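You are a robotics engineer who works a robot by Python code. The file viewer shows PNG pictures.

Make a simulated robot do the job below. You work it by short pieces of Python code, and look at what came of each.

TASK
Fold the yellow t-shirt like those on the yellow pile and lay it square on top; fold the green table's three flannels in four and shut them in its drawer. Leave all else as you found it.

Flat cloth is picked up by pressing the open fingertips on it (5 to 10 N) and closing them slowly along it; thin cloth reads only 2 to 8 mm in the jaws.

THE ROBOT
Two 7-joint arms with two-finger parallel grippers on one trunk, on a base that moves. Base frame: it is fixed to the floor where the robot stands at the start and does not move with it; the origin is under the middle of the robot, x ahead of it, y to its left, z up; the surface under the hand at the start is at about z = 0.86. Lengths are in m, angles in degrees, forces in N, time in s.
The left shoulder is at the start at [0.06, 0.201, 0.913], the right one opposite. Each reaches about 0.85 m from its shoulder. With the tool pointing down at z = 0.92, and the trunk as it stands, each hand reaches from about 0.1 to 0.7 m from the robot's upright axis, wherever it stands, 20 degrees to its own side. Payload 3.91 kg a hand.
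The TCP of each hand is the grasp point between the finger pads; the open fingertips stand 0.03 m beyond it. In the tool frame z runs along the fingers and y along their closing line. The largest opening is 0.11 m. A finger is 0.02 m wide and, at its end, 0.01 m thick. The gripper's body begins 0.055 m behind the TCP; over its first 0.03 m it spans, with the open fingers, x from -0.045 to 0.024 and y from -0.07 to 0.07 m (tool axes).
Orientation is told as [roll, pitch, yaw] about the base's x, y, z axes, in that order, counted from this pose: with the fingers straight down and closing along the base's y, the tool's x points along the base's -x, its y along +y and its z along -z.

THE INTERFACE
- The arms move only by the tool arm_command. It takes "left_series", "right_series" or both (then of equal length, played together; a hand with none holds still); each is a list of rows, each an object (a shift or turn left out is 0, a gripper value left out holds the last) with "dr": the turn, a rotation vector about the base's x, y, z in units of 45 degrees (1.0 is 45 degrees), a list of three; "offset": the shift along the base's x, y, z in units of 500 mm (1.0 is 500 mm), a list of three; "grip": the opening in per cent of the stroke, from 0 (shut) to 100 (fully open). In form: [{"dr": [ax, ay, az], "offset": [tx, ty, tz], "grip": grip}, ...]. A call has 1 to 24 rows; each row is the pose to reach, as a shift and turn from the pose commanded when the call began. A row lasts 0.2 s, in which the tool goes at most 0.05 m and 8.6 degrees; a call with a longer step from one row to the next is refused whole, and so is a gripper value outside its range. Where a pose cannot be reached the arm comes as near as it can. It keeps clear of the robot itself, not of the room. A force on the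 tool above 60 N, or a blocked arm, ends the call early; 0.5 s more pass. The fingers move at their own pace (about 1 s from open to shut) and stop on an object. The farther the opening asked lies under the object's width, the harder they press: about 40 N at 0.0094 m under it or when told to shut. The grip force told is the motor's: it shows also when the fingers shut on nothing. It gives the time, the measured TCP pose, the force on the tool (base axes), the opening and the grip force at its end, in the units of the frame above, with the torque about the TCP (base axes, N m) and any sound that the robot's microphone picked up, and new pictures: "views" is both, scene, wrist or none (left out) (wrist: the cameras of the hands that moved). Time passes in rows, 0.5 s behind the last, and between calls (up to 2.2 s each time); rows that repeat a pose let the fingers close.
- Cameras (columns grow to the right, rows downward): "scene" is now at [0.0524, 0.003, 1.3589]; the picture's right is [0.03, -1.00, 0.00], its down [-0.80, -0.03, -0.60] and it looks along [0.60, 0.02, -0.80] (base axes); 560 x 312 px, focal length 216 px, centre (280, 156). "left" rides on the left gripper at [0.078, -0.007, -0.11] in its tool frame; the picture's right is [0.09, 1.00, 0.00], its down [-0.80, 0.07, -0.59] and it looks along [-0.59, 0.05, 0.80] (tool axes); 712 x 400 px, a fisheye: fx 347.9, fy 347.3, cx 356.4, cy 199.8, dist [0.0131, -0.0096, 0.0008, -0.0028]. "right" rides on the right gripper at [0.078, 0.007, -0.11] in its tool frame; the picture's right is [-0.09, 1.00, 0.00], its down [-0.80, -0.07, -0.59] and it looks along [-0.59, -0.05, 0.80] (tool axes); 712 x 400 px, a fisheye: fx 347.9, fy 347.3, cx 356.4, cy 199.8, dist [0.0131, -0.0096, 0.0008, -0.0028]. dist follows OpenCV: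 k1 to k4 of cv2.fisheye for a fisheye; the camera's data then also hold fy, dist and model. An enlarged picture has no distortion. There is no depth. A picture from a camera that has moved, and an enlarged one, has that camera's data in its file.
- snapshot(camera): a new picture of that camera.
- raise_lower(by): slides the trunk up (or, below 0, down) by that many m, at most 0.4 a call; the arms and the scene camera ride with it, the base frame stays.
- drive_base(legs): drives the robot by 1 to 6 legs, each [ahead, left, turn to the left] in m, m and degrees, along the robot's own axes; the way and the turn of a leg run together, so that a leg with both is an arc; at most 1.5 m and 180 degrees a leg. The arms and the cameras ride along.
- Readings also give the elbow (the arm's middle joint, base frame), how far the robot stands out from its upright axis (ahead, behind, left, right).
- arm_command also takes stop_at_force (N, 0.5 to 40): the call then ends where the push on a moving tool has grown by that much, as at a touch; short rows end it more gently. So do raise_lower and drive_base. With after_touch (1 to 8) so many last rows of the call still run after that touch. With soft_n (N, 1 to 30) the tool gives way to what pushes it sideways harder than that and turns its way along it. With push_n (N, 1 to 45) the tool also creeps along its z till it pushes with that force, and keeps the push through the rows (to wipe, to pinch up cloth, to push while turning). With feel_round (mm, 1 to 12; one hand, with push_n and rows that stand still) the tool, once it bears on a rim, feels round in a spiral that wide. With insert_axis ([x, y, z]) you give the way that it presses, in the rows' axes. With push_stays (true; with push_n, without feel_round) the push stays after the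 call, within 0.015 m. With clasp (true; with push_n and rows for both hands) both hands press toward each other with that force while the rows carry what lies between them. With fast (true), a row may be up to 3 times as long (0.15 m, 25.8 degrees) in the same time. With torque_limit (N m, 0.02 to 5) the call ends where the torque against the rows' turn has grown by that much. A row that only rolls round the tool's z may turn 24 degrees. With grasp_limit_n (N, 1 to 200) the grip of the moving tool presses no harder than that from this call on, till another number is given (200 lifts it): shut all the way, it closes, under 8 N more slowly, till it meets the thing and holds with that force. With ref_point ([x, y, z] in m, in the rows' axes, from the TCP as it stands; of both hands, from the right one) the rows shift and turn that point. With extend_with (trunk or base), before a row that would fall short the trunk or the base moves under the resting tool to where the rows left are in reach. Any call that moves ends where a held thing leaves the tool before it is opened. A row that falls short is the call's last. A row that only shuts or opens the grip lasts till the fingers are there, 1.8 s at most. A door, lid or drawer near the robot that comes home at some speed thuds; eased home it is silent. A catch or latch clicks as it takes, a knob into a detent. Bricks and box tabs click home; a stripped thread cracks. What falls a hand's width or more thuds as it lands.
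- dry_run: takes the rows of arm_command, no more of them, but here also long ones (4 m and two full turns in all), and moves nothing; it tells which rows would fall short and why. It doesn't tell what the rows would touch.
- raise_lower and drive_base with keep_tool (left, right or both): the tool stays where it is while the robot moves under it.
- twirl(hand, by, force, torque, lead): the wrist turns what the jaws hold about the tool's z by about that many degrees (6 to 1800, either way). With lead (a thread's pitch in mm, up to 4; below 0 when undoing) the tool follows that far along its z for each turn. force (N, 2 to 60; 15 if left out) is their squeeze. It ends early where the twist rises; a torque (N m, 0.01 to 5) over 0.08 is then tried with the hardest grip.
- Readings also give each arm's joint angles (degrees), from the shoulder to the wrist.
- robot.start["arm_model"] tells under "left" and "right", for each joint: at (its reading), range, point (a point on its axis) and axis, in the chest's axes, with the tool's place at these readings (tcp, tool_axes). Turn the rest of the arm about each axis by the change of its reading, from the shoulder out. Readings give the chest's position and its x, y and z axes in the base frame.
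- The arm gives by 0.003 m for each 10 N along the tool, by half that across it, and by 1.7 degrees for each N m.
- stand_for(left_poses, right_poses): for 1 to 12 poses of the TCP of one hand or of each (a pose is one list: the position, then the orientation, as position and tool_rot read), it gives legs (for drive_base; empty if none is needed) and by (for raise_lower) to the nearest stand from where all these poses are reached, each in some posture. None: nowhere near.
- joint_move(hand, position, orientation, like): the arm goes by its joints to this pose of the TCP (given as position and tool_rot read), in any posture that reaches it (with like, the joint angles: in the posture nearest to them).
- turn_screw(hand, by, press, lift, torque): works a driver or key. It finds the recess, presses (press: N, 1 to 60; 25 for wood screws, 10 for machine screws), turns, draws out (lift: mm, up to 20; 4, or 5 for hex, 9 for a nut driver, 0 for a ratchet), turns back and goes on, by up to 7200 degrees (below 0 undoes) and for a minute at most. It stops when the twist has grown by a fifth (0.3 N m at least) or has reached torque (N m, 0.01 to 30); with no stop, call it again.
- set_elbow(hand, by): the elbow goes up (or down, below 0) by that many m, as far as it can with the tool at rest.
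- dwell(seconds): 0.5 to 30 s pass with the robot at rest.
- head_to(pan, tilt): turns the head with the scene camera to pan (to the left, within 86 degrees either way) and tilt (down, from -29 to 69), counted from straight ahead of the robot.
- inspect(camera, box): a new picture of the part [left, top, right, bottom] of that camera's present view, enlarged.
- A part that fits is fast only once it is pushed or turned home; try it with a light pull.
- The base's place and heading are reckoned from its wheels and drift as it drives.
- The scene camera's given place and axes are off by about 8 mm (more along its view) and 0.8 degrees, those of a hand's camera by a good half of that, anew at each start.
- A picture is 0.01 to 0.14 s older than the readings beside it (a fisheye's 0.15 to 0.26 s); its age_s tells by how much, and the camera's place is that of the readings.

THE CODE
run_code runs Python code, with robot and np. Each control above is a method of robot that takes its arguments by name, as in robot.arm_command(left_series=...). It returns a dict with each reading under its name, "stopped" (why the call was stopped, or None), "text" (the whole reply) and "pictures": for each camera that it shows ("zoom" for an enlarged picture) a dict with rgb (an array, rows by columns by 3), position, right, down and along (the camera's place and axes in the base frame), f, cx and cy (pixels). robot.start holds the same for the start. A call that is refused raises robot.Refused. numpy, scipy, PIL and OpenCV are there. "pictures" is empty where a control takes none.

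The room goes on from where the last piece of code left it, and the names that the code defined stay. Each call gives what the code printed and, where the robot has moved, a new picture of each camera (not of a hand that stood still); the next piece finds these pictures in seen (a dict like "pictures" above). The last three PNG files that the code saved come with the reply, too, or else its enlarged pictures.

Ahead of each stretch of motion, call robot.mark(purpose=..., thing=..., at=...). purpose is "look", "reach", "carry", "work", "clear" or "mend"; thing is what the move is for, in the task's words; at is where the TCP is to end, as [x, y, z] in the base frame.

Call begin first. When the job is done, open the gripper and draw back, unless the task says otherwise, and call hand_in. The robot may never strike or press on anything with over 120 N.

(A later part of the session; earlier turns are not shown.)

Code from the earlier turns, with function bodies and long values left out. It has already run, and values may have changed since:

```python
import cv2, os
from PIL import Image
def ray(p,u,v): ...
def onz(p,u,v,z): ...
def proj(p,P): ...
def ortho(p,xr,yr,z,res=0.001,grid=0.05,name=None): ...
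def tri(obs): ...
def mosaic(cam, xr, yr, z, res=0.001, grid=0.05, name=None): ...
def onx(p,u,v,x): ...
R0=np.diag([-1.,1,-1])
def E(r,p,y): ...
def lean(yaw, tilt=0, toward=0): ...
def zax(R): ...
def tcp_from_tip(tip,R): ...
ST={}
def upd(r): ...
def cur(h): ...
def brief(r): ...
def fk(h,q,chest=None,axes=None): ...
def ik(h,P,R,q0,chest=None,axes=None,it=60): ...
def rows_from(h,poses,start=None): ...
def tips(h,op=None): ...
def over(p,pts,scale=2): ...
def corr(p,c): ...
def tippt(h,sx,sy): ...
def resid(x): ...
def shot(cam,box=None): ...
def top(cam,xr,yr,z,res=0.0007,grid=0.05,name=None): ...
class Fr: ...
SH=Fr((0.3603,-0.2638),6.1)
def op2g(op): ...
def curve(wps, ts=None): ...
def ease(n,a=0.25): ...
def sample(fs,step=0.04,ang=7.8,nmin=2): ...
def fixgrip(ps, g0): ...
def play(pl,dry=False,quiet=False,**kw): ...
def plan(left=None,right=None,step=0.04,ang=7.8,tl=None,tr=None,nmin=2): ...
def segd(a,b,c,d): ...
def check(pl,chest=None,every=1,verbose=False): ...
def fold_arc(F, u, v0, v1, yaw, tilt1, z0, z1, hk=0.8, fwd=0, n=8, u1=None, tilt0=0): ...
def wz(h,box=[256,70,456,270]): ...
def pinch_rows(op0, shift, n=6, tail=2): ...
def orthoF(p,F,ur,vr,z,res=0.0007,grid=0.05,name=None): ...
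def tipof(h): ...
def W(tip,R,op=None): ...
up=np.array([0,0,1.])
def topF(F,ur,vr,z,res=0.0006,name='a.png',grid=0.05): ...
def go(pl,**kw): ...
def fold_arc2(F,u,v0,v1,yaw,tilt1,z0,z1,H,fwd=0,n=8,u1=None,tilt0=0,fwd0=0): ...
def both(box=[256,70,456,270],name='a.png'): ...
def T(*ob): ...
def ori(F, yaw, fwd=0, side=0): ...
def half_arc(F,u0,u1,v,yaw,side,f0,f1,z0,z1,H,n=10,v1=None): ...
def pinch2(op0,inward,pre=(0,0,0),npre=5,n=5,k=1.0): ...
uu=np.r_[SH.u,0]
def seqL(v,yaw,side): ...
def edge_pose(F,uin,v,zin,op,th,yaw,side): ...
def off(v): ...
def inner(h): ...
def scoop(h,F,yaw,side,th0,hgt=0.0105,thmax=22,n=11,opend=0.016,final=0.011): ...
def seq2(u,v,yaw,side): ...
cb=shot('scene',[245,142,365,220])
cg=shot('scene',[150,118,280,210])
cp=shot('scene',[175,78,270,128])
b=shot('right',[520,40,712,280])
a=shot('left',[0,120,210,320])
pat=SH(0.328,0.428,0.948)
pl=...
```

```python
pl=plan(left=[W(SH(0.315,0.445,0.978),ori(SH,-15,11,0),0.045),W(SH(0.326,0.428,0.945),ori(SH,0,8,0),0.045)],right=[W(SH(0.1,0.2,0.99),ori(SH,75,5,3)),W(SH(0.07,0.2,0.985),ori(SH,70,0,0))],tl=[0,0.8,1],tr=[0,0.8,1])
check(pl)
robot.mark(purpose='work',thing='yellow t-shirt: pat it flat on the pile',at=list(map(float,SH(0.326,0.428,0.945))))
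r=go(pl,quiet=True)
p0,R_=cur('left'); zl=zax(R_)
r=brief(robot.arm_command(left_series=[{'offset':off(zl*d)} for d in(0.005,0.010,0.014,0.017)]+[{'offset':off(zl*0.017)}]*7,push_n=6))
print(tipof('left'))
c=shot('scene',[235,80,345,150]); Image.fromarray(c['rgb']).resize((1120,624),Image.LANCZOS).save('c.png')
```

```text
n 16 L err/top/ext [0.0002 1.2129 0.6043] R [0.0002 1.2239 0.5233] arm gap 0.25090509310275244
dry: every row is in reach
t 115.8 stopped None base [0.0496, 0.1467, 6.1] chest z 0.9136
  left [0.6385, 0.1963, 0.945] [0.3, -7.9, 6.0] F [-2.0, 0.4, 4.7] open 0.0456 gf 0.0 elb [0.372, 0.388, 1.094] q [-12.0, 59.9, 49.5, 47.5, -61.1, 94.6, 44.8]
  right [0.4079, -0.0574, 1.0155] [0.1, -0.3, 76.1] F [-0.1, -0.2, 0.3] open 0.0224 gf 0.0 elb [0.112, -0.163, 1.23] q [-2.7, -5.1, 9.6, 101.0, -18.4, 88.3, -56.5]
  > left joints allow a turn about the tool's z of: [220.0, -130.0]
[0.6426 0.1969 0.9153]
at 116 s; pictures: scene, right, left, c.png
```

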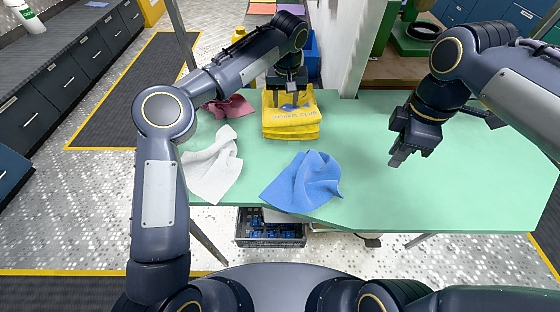

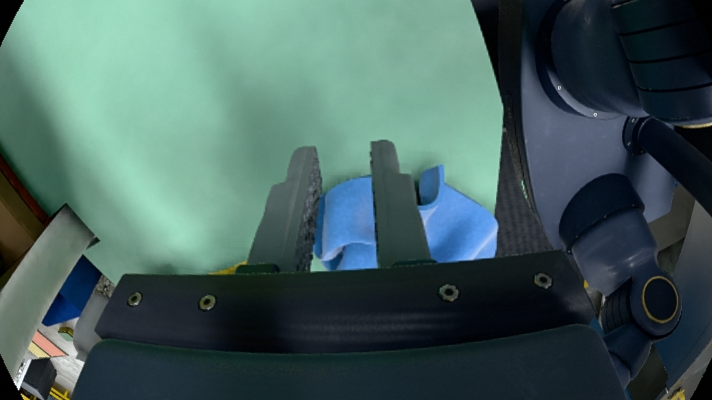

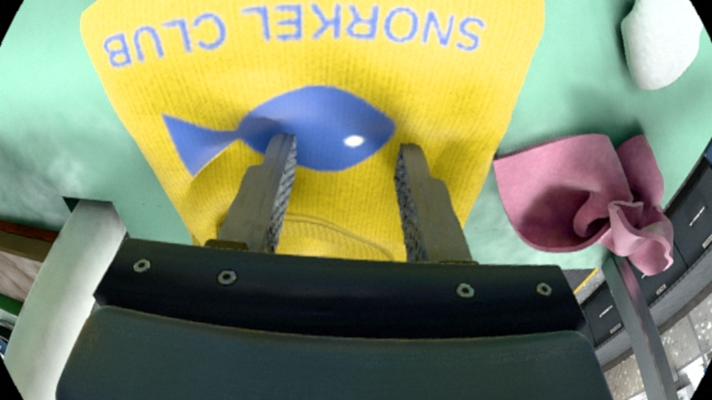

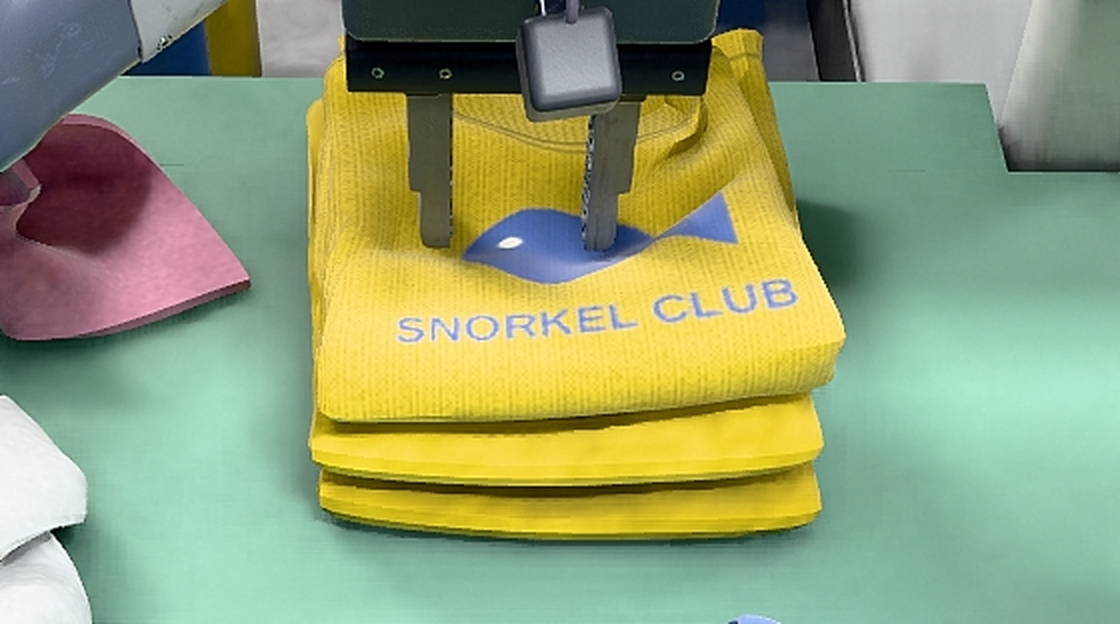

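```python
def oriD(F,yaw,tilt=0,toward=0,side=0,sdir=0):
    return lean(0,tilt,F.yaw+toward)*lean(0,side,F.yaw+sdir)*E(0,0,F.yaw+yaw)
def dirv(F,ang): a=np.radians(F.yaw+ang); return np.array([np.cos(a),np.sin(a),0])
RA=oriD(SH,-121.5,4,-31.5); RD=oriD(SH,41,15,41)
p0,R_=cur('left')
pl=plan(left=[(p0+[-0.005,0,0.035],R_,op2g(0.045)),W(SH(0.06,0.475,0.93),oriD(SH,-112,4,-31.5),0.031),W(SH(0.0415,0.4805,0.876),RA,0.031)],
        right=[W(SH(0.05,0.23,0.965),oriD(SH,60,5,41),0.03),W(SH(0.03,0.285,0.93),RD,0.036),W(SH(0.033,0.290,0.912),RD,0.036)],tl=[0,0.12,0.85,1],tr=[0,0.3,0.85,1],step=0.045)
check(pl)
robot.mark(purpose='reach',thing='blue flannel: two corners',at=list(map(float,pl['left'][-1][0])))
r=go(pl)
a,b=both([206,20,506,320]); c=shot('scene',[235,80,345,150]); Image.fromarray(c['rgb']).resize((1120,624),Image.LANCZOS).save('c.png')
```

```text
n 25 L err/top/ext [0.0002 1.183  0.6063] R [0.0002 1.2199 0.4134] arm gap 0.21299112115796118
dry: every row is in reach
t 122.2 stopped None base [0.0496, 0.1466, 6.1] chest z 0.913
  left [0.3491, 0.2195, 0.9058] [3.6, -0.2, -115.1] F [0.0, 0.1, 0.2] open 0.0333 gf 0.1 elb [0.296, 0.535, 1.111] q [19.0, 45.0, 87.2, 116.2, -52.3, 87.9, -32.5]
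  right [0.357, 0.0226, 0.9407] [0.0, -15.1, 47.0] F [-0.2, -0.2, 0.5] open 0.0343 gf 0.1 elb [0.059, -0.169, 1.219] q [-3.6, -14.3, 16.6, 125.9, -10.4, 60.7, -18.6]
  > left joints allow a turn about the tool's z of: [150.0, -230.0]
  > right joints allow a turn about the tool's z of: [230.0, -160.0]
at 122 s; pictures: scene, right, left, a.png, c.png
```

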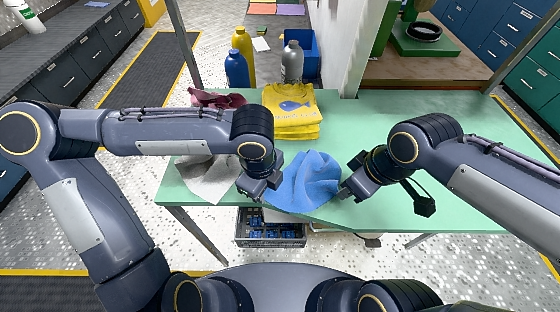

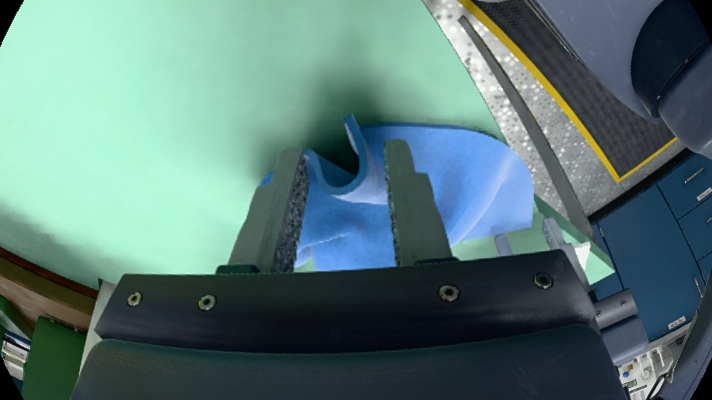

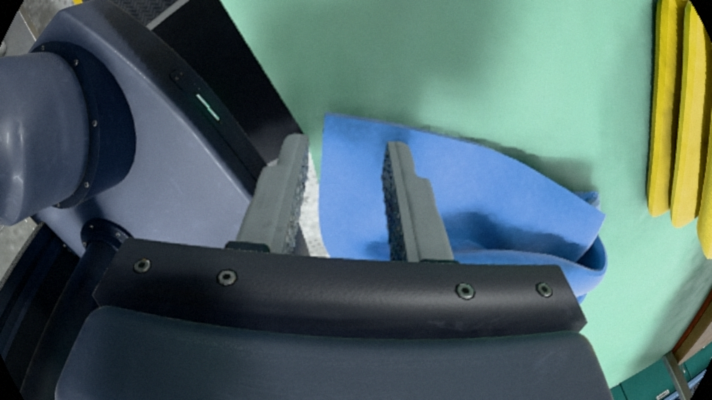

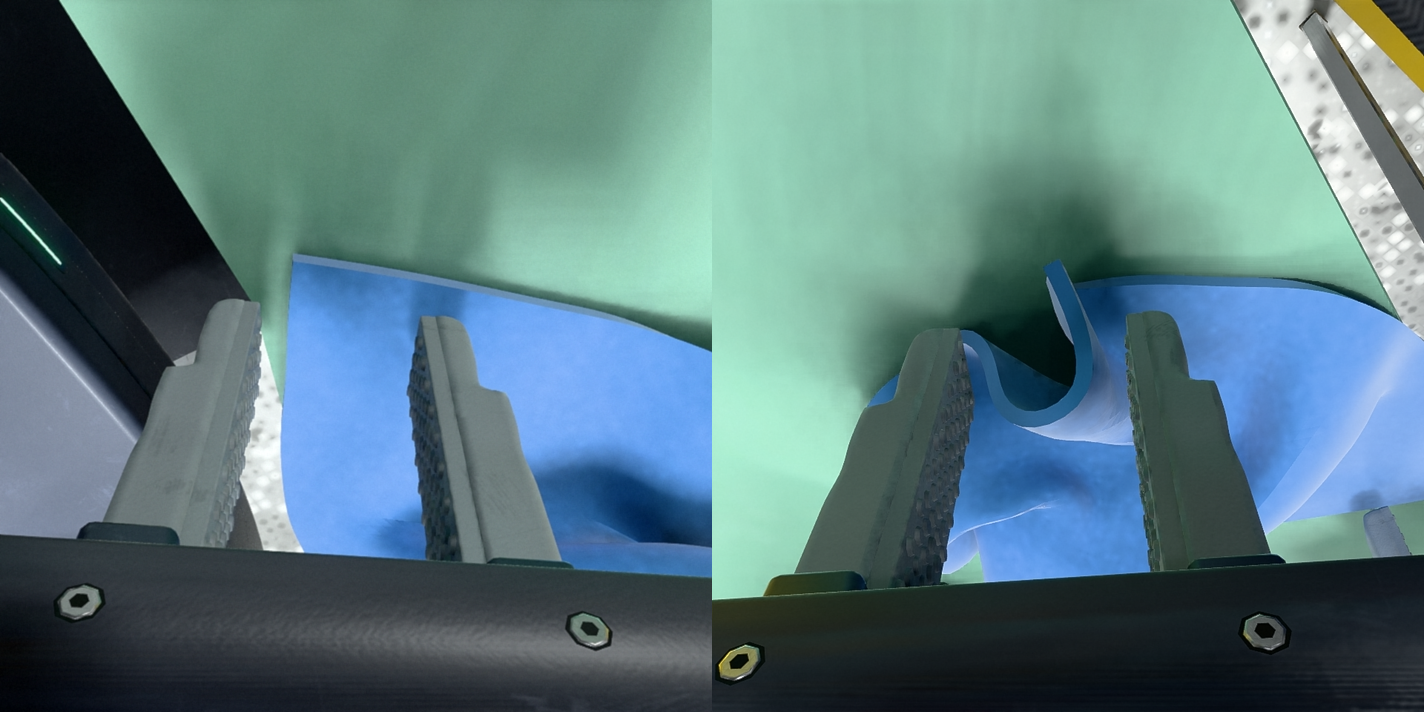

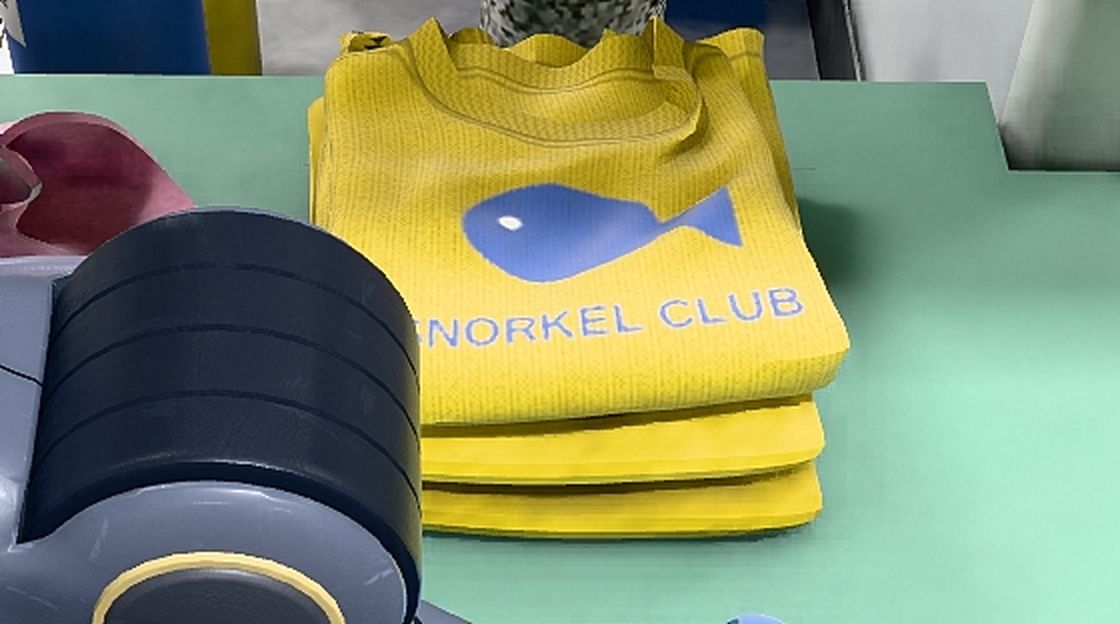

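```python
def tipsat(pose,op):
    p,R=pose[0],pose[1]; T_=R.as_matrix()@R0
    return np.array([p+T_@np.array([sx*0.01,sy*(op/2+t),0.03]) for sy in(-1,1) for t in (0,0.009) for sx in(-1,1)])
def drawtips(p,pose,op,col=(255,0,0)):
    im=np.ascontiguousarray(p['rgb'].copy()); uv=proj(p,tipsat(pose,op)).round().astype(np.int32)
    for k in(0,4): cv2.polylines(im,[uv[[k,k+1,k+3,k+2]].reshape(-1,1,2)],True,col,1)
    return im
gD=W(SH(0.038,0.294,0.869),RD); gA=W(SH(0.0415,0.4805,0.8625)+dirv(SH,-31.5)*0.003,RA)
Image.fromarray(np.hstack([drawtips(a,gA,0.0333),drawtips(b,gD,0.0343)])).save('a.png')
T((cb,875/2,447/2),(b,1055-712,265))
```

```text
[0.0285 0.2896] 0.8847 [array([-0.2,  2.1]), array([-3.2,  4.2])]
at 122 s; pictures: a.png
```

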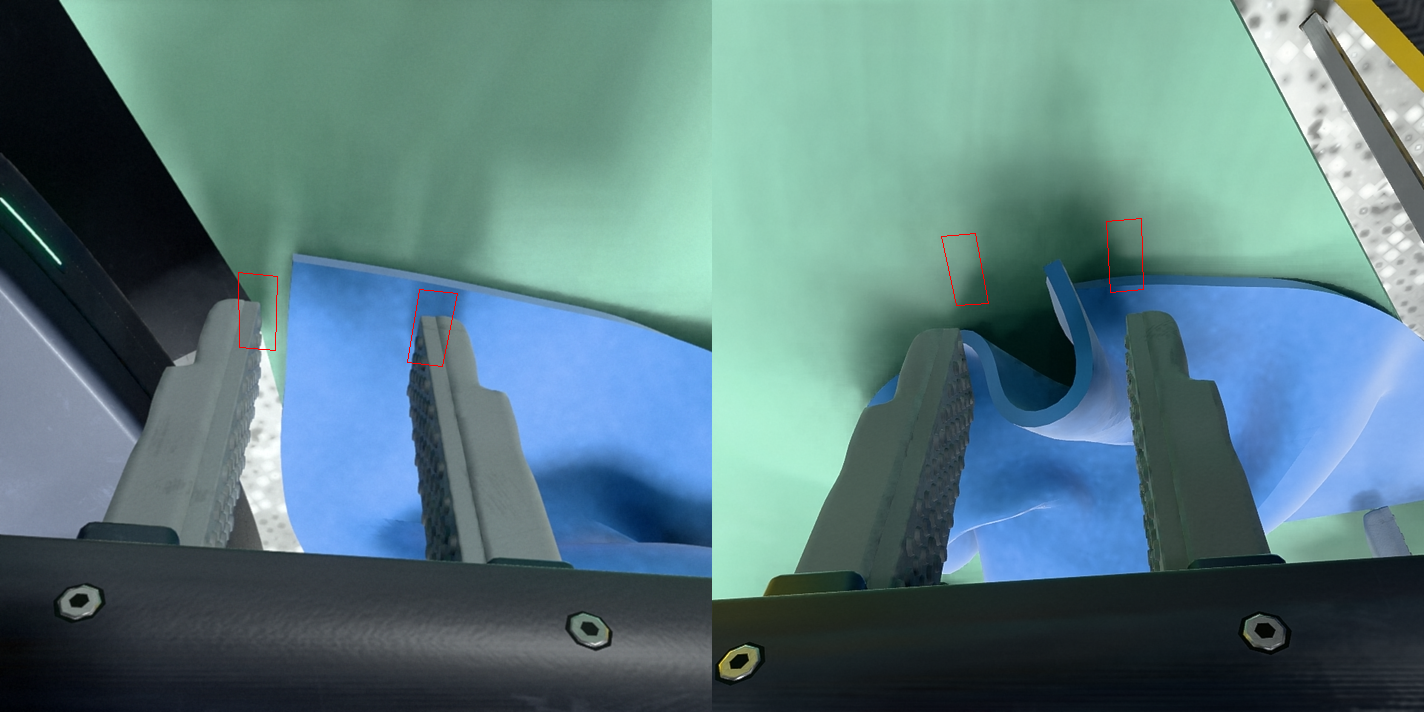

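```python
nA=dirv(SH,-31.5)
pl=plan(left=[W(SH(0.0415,0.4805,0.868)+nA*0.003,RA)],right=[W(SH(0.040,0.2955,0.869),RD)],step=0.015)
robot.mark(purpose='work',thing='blue flannel: pinch two corners',at=list(map(float,pl['left'][-1][0])))
r=go(pl,quiet=True)
r=brief(robot.arm_command(left_series=pinch2(0.0333,nA,npre=4),right_series=pinch2(0.0343,np.zeros(3),npre=4),push_n=6))
a,b=both([206,20,506,320])
```

```text
dry: every row is in reach
t 130.9 stopped None base [0.0496, 0.1466, 6.1] chest z 0.913
  left [0.363, 0.2108, 0.8929] [3.9, 0.4, -115.9] F [-1.9, 0.6, 6.1] open 0.0054 gf 8.2 elb [0.308, 0.525, 1.107] q [16.1, 46.9, 83.0, 115.0, -55.3, 86.5, -33.4]
  right [0.3648, 0.0298, 0.892] [0.0, -14.7, 47.0] F [-1.0, -1.0, 4.7] open 0.0027 gf 39.9 elb [0.095, -0.164, 1.227] q [-2.3, -8.0, 16.4, 131.3, -14.3, 49.8, -15.6]
  > left joints allow a turn about the tool's z of: [150.0, -230.0]
  > right joints allow a turn about the tool's z of: [240.0, -160.0]
at 131 s; pictures: scene, right, left, a.png
```

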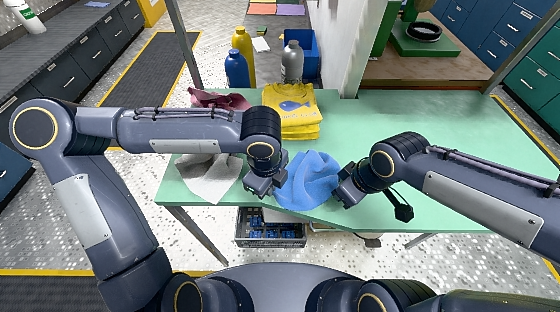

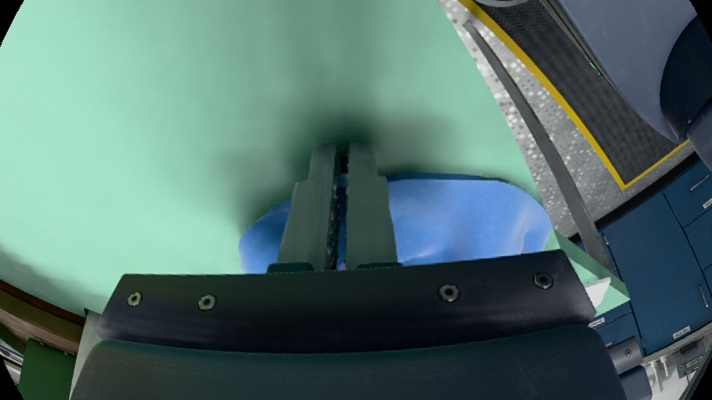

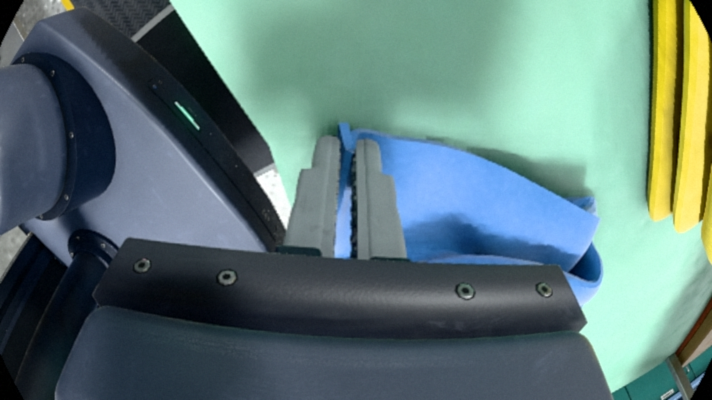

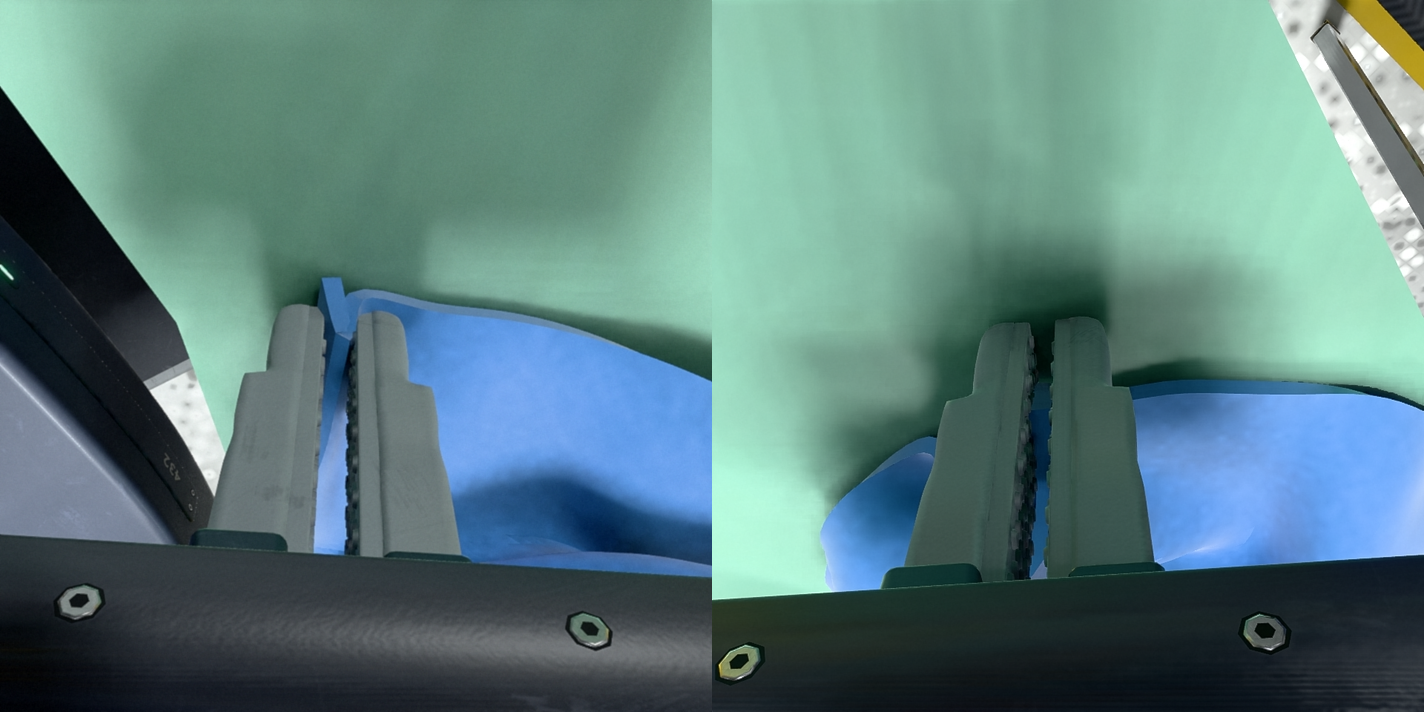

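```python
print(SH.inv(tipof('left')),SH.inv(tipof('right')))
L=[W(SH(0.062,0.474,0.92),ori(SH,-108,12,-3)),W(SH(0.10,0.472,1.03),ori(SH,-95,38,-8)),W(SH(0.14,0.470,1.14),ori(SH,-90,62,-8))]
Rr=[W(SH(0.048,0.285,0.92),ori(SH,28,16,12)),W(SH(0.095,0.272,1.03),ori(SH,8,38,15)),W(SH(0.135,0.268,1.14),ori(SH,0,60,18))]
tt=[0,1,2.6,4.2]
pl=plan(left=L,right=Rr,tl=tt,tr=tt,step=0.03,ang=6)
check(pl)
robot.mark(purpose='work',thing='blue flannel: lift and spread',at=list(map(float,L[-1][0])))
r=go(pl)
```

```text
[0.055  0.4707] [0.0414 0.2964]
n 16 L err/top/ext [0.0002 1.1697 0.3913] R [0.0002 1.1126 0.3727] arm gap 0.19743085893362225
dry: every row is in reach
t 135.3 stopped None base [0.0496, 0.1466, 6.1] chest z 0.9134
  left [0.4236, 0.2202, 1.1517] [62.5, -3.9, -91.1] F [-0.3, 0.0, -0.2] open 0.0051 gf 6.7 elb [0.153, 0.526, 1.199] q [32.7, 17.0, 108.1, 106.8, -79.2, 76.9, -12.9]
  right [0.4428, 0.0054, 1.1524] [18.0, -59.9, 6.1] F [0.1, 0.5, -0.6] open 0.0024 gf 40.3 elb [-0.011, -0.169, 1.194] q [-2.6, -27.0, 12.7, 110.6, -1.6, 39.8, -3.7]
  > left joints allow a turn about the tool's z of: [160.0, -180.0]
  > right joints allow a turn about the tool's z of: [220.0, -210.0]
at 136 s; pictures: scene, right, left
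```

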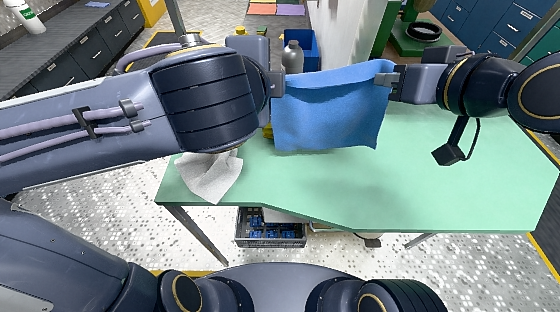

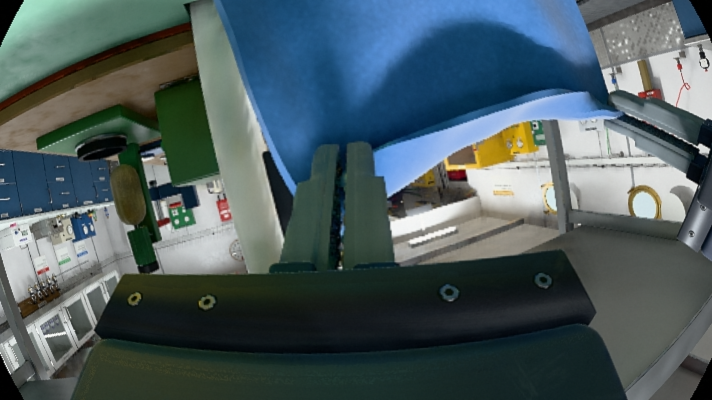

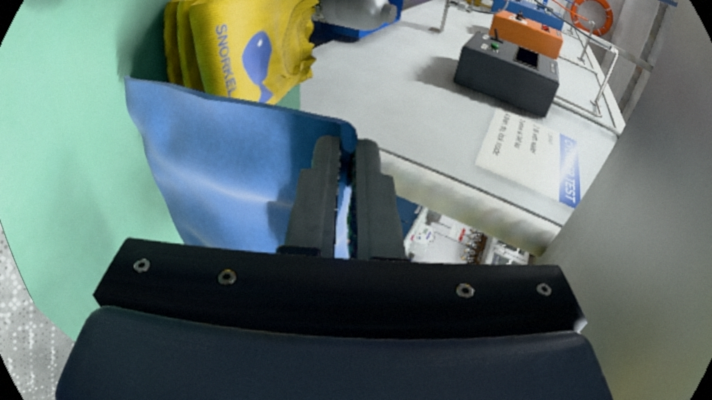

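```python
c=shot('scene',[240,50,430,165]); Image.fromarray(c['rgb']).resize((1120,624),Image.LANCZOS).save('c.png')
sc=shot('scene'); pl_=shot('left')
X=T((sc,275.5,152),(pl_,126,77))
print(SH.inv(onz(sc,375,149,X[2])),SH.inv(tipof('left')),SH.inv(tipof('right')))
```

```text
[0.1533 0.4551] 0.9087 [array([ 0.7, -1.1]), array([-3.4, -1.1])]
[0.1621 0.1884] [0.1407 0.4703] [0.1353 0.2682]
at 137 s; pictures: c.png
```

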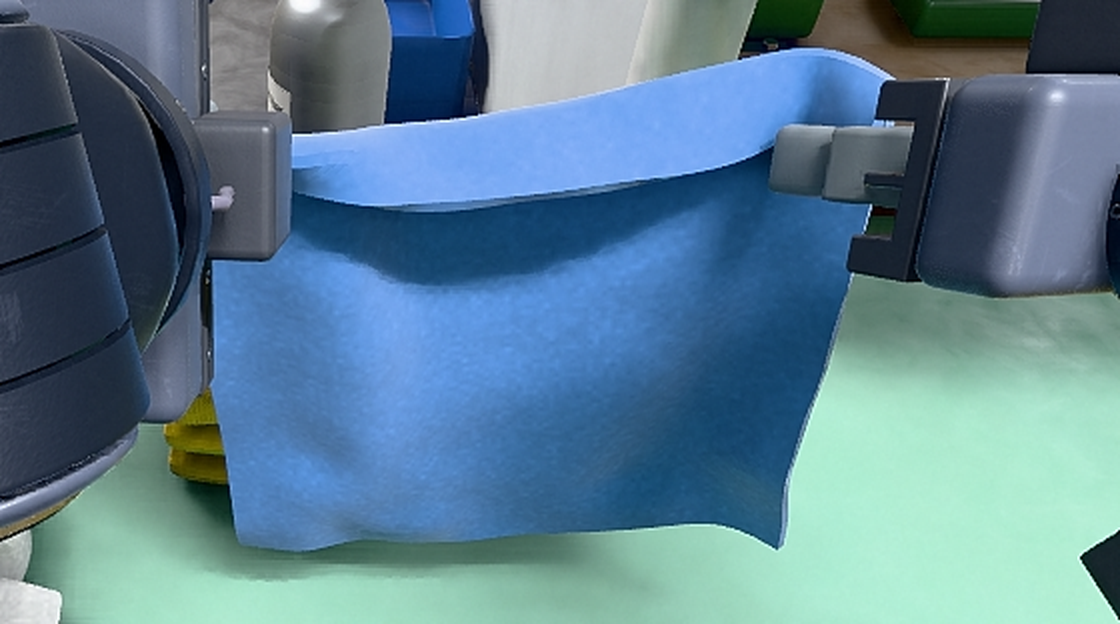

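```python
robot.mark(purpose='carry',thing='blue flannel to the free part of the table',at=list(map(float,SH(0.03,0.10,0.90))))
r=brief(robot.drive_base(legs=[[0.0,-0.32,0.0]]))
print(SH.inv(ST['robot x, y, heading'][:2]),SH.inv(tipof('left')),SH.inv(tipof('right')))
vl,vr=0.105,-0.105
way=[(0.27,1.135,65),(0.30,1.105,62),(0.255,1.055,52),(0.14,0.955,30),(0.06,0.895,18),(0.03,0.874,14)]
L=[W(SH(u,vl+(0.008 if i==0 else 0),z),ori(SH,-90,th,-8)) for i,(u,z,th) in enumerate(way)]
Rr=[W(SH(u-du,vr+(0.012 if i==0 else 0),z-dz),ori(SH,0,th-2,18)) for i,((u,z,th),du,dz) in enumerate(zip(way,[0.008,0.012,0.015,0.018,0.018,0.018],[0.005,0.015,0.015,0.01,0.002,0]))]
tt=[0,2.8,3.9,5.3,8.3,10.3,11.2]
pl=plan(left=L,right=Rr,tl=tt,tr=tt,step=0.03,ang=6)
check(pl)
r=go(pl)
q=topF(SH,(-0.06,0.34),(-0.22,0.22),0.864,res=0.0005)
```

```text
t 139.8 stopped None base [0.0883, -0.1681, 5.9] chest z 0.9134
  left [0.4589, -0.0976, 1.1517] [62.5, -3.9, -91.0] F [-0.2, 0.2, -0.2] open 0.0051 gf 6.9 elb [0.188, 0.208, 1.199] q [32.7, 16.9, 108.1, 106.8, -79.2, 76.9, -12.9]
  right [0.4784, -0.3126, 1.1522] [18.0, -59.9, 6.2] F [-0.1, 0.0, -0.3] open 0.0024 gf 40.3 elb [0.025, -0.487, 1.194] q [-2.6, -27.1, 12.6, 110.6, -1.6, 39.8, -3.8]
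[-0.2603  0.1241] [0.142  0.1506] [ 0.1369 -0.0518]
n 25 L err/top/ext [0.0001 1.241  0.465 ] R [0.0001 1.2461 0.4304] arm gap 0.247347537853643
dry: every row is in reach
t 146.9 stopped None base [0.0883, -0.168, 5.9] chest z 0.9129
  left [0.3706, -0.1532, 0.904] [14.0, -7.7, -85.9] F [-0.1, 0.3, -0.2] open 0.0051 gf 7.5 elb [0.316, 0.178, 1.152] q [7.8, 38.4, 81.0, 121.3, -57.5, 74.4, 8.0]
  right [0.3776, -0.3765, 0.9029] [17.9, -12.1, 6.4] F [-0.3, -0.1, 0.1] open 0.0024 gf 39.7 elb [0.056, -0.476, 1.212] q [3.3, -21.1, -5.5, 131.8, -2.3, 57.6, -11.8]
  > left joints allow a turn about the tool's z of: [190.0, -180.0]
  > right joints allow a turn about the tool's z of: [250.0, -240.0]
at 147 s; pictures: scene, right, left, a.png
```

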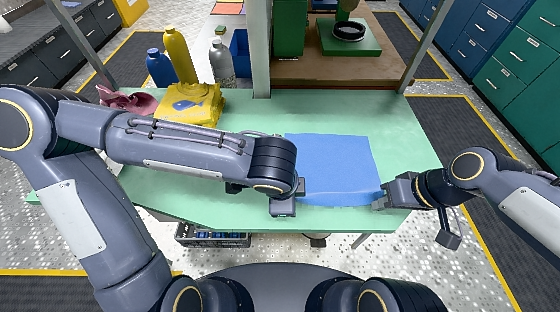

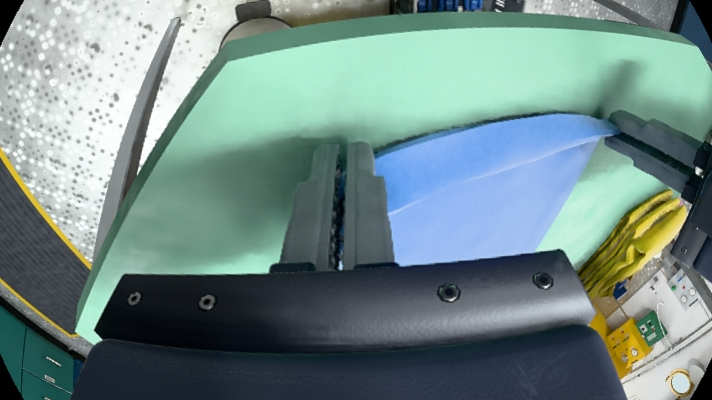

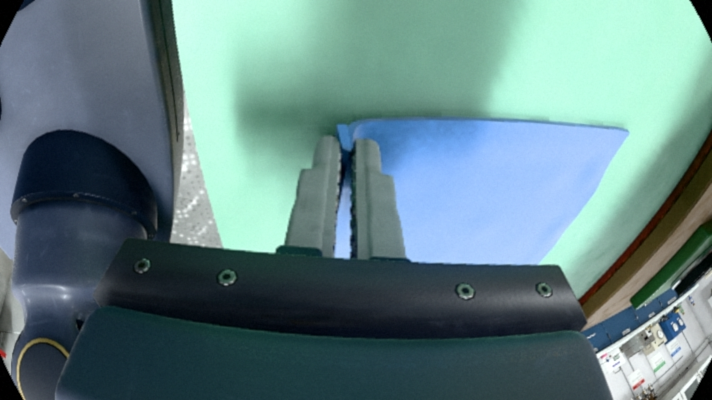

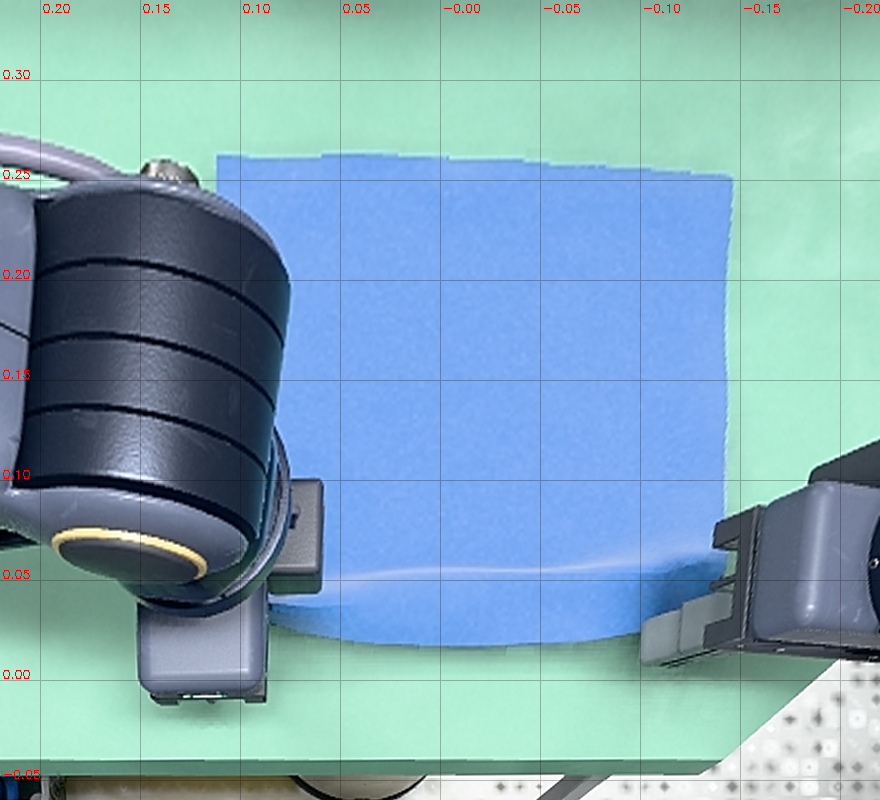

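```python
vv=np.r_[SH.v,0]
def release(h,sweep,op=0.024,dist=0.028,z_up=0.0,R=None):
    t=tipof(h); R=cur(h)[1] if R is None else R; s=np.array(sweep,float)
    return [W(t+up*z_up,R,op),W(t+up*z_up,R),W(t+up*z_up+s*dist*0.2,R),W(t+up*z_up+s*dist*0.6,R),W(t+up*(z_up+0.004)+s*dist*0.9,R),W(t+up*(z_up+0.02)+s*dist,R)]
def chain(rel,wl=None,wr=None,tl=None,tr=None,step=0.045,ang=7.8):
    fs={};g0={}
    for h,w,t in(('left',wl,tl),('right',wr,tr)):
        if w is None: continue
        if h in rel:
            gs=[x[2] for x in rel[h] if len(x)>2 and x[2] is not None]; g0[h]=gs[-1] if gs else op2g(ST[h+'_opening']); s=rel[h][-1]
        else: g0[h]=op2g(ST[h+'_opening']); s=cur(h)
        anyg=any(len(x)>2 and x[2] is not None for x in w)
        fs[h]=curve([(s[0],s[1],g0[h] if anyg else None)]+list(w),t)
    s2=sample(fs,step,ang); n=len(next(iter(rel.values())))
    out={}
    for h in fs:
        head=rel[h] if h in rel else [(cur(h)[0],cur(h)[1],None)]*n
        out[h]=head+fixgrip(s2[h],g0[h])
    return out
rel={'left':release('left',-uu,dist=0.02),'right':release('right',-vv,dist=0.024,z_up=0.002)}
RL=ori(SH,-90,-5,-4);RR=ori(SH,88,-5,4)
gl=W(SH(0.2625-0.0095,0.098,0.872),RL,0.030); gr=W(SH(0.2525-0.0095,-0.131,0.872),RR,0.030)
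pl=chain(rel,[W(SH(0.06,0.105,0.93),ori(SH,-90,10,-6),0.03),W(SH(0.24,0.1,0.915),RL,0.03),gl],[W(SH(0.05,-0.13,0.93),ori(SH,20,8,12),0.03),W(SH(0.23,-0.131,0.915),ori(SH,80,-4,4),0.03),gr],tl=[0,0.25,0.85,1],tr=[0,0.25,0.85,1])
check(pl)
robot.mark(purpose='reach',thing='blue flannel: far corners',at=list(map(float,gl[0])))
r=go(pl)
a,b=both([206,20,506,320],'b.png'); q=topF(SH,(-0.06,0.34),(-0.22,0.22),0.864,res=0.0005)
```

```text
n 23 L err/top/ext [0.0002 1.162  0.5633] R [0.0002 1.1588 0.516 ] arm gap 0.24315701022205902
dry: every row is in reach
t 152.6 stopped None base [0.0883, -0.168, 5.9] chest z 0.9128
  left [0.6044, -0.1371, 0.9007] [-4.9, -4.2, -83.5] F [-0.2, -0.1, 0.0] open 0.0282 gf 0.0 elb [0.419, 0.116, 1.056] q [-1.3, 63.8, 65.7, 63.1, -60.3, 98.3, -32.8]
  right [0.6189, -0.3702, 0.9014] [5.4, -4.1, 93.5] F [0.2, -0.2, 0.4] open 0.0275 gf 0.1 elb [0.342, -0.446, 1.189] q [0.7, 29.5, 0.8, 76.9, -16.4, 79.4, -82.7]
  > left joints allow a turn about the tool's z of: [140.0, -220.0]
  > right joints allow a turn about the tool's z of: [310.0, -100.0]
at 153 s; pictures: scene, right, left, b.png, a.png
```

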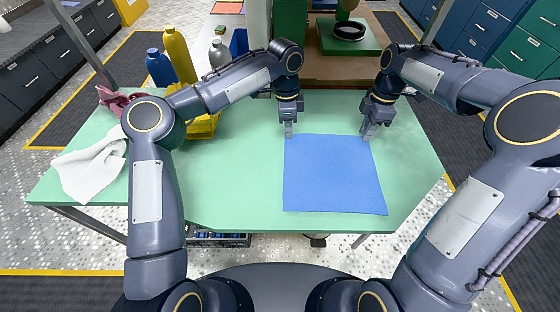

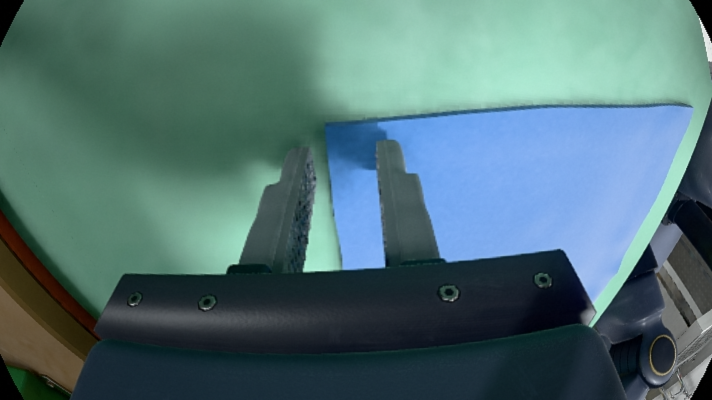

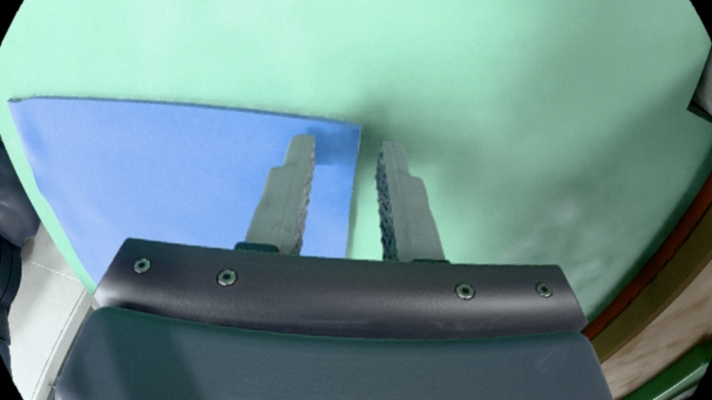

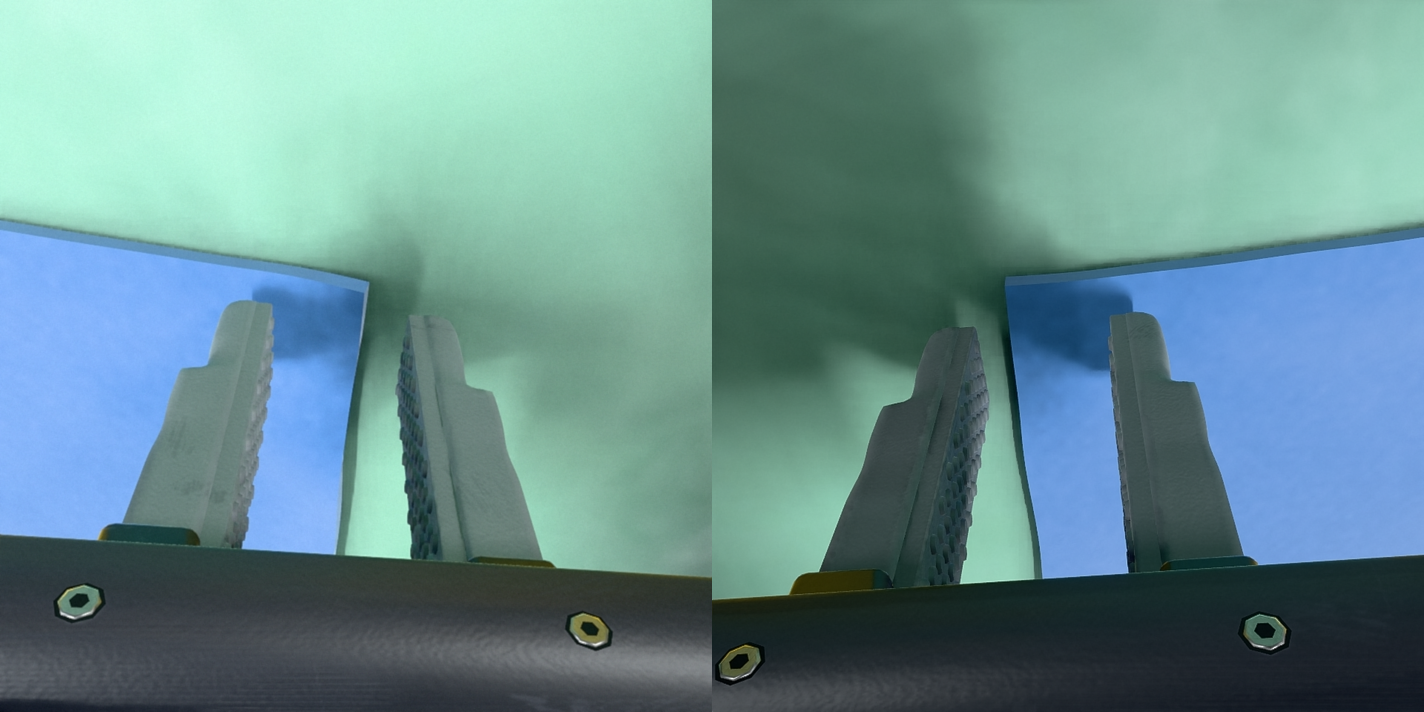

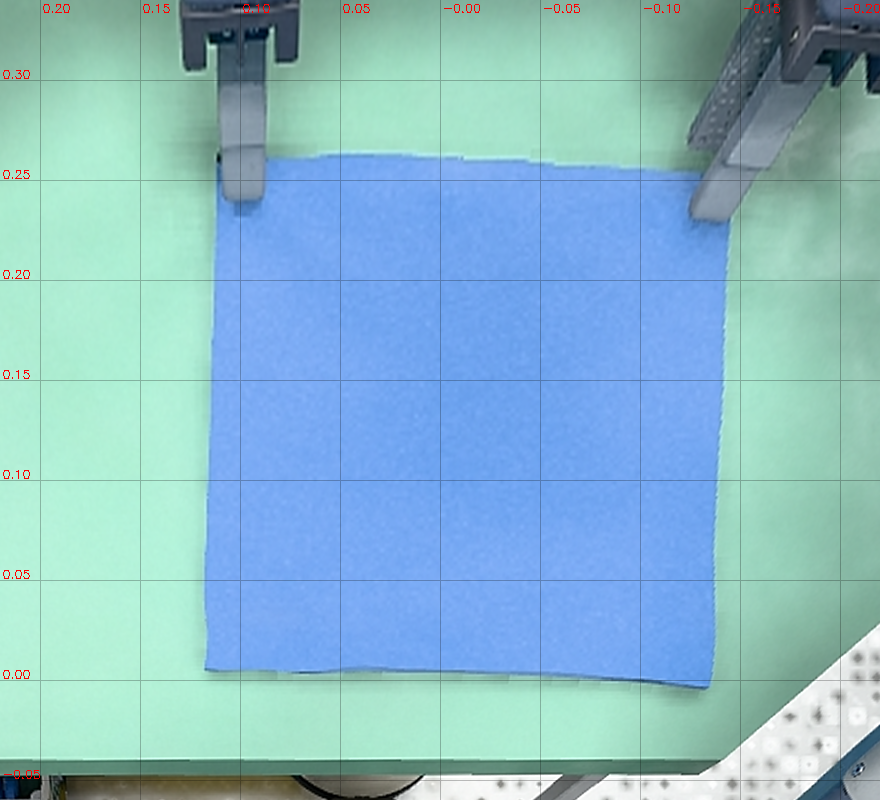

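```python
robot.mark(purpose='work',thing='blue flannel: pinch the far corners',at=list(map(float,cur('left')[0]-[0,0,0.009])))
r=brief(robot.arm_command(left_series=pinch2(0.0282,-uu,-0.003*uu,npre=4),right_series=pinch2(0.0275,-uu,-0.001*uu,npre=4),push_n=7))
print(SH.inv(tipof('left')),SH.inv(tipof('right')))
a,b=both([206,20,506,320],'b.png'); q=topF(SH,(-0.06,0.34),(-0.22,0.22),0.864,res=0.0005)
```

```text
t 155.3 stopped None base [0.0883, -0.168, 5.9] chest z 0.9129
  left [0.5899, -0.139, 0.8933] [-4.7, -4.3, -83.4] F [1.8, 0.5, 7.3] open 0.0068 gf 9.5 elb [0.416, 0.125, 1.058] q [0.2, 62.8, 65.7, 68.0, -59.5, 96.1, -30.0]
  right [0.6065, -0.37, 0.8944] [4.9, -4.1, 93.5] F [0.9, 0.0, 6.9] open 0.0075 gf 12.8 elb [0.333, -0.449, 1.194] q [0.9, 27.6, 0.8, 81.2, -16.6, 76.5, -82.2]
  > left joints allow a turn about the tool's z of: [140.0, -220.0]
  > right joints allow a turn about the tool's z of: [310.0, -100.0]
[0.2391 0.0974] [ 0.2311 -0.1295]
at 155 s; pictures: scene, right, left, b.png, a.png
```

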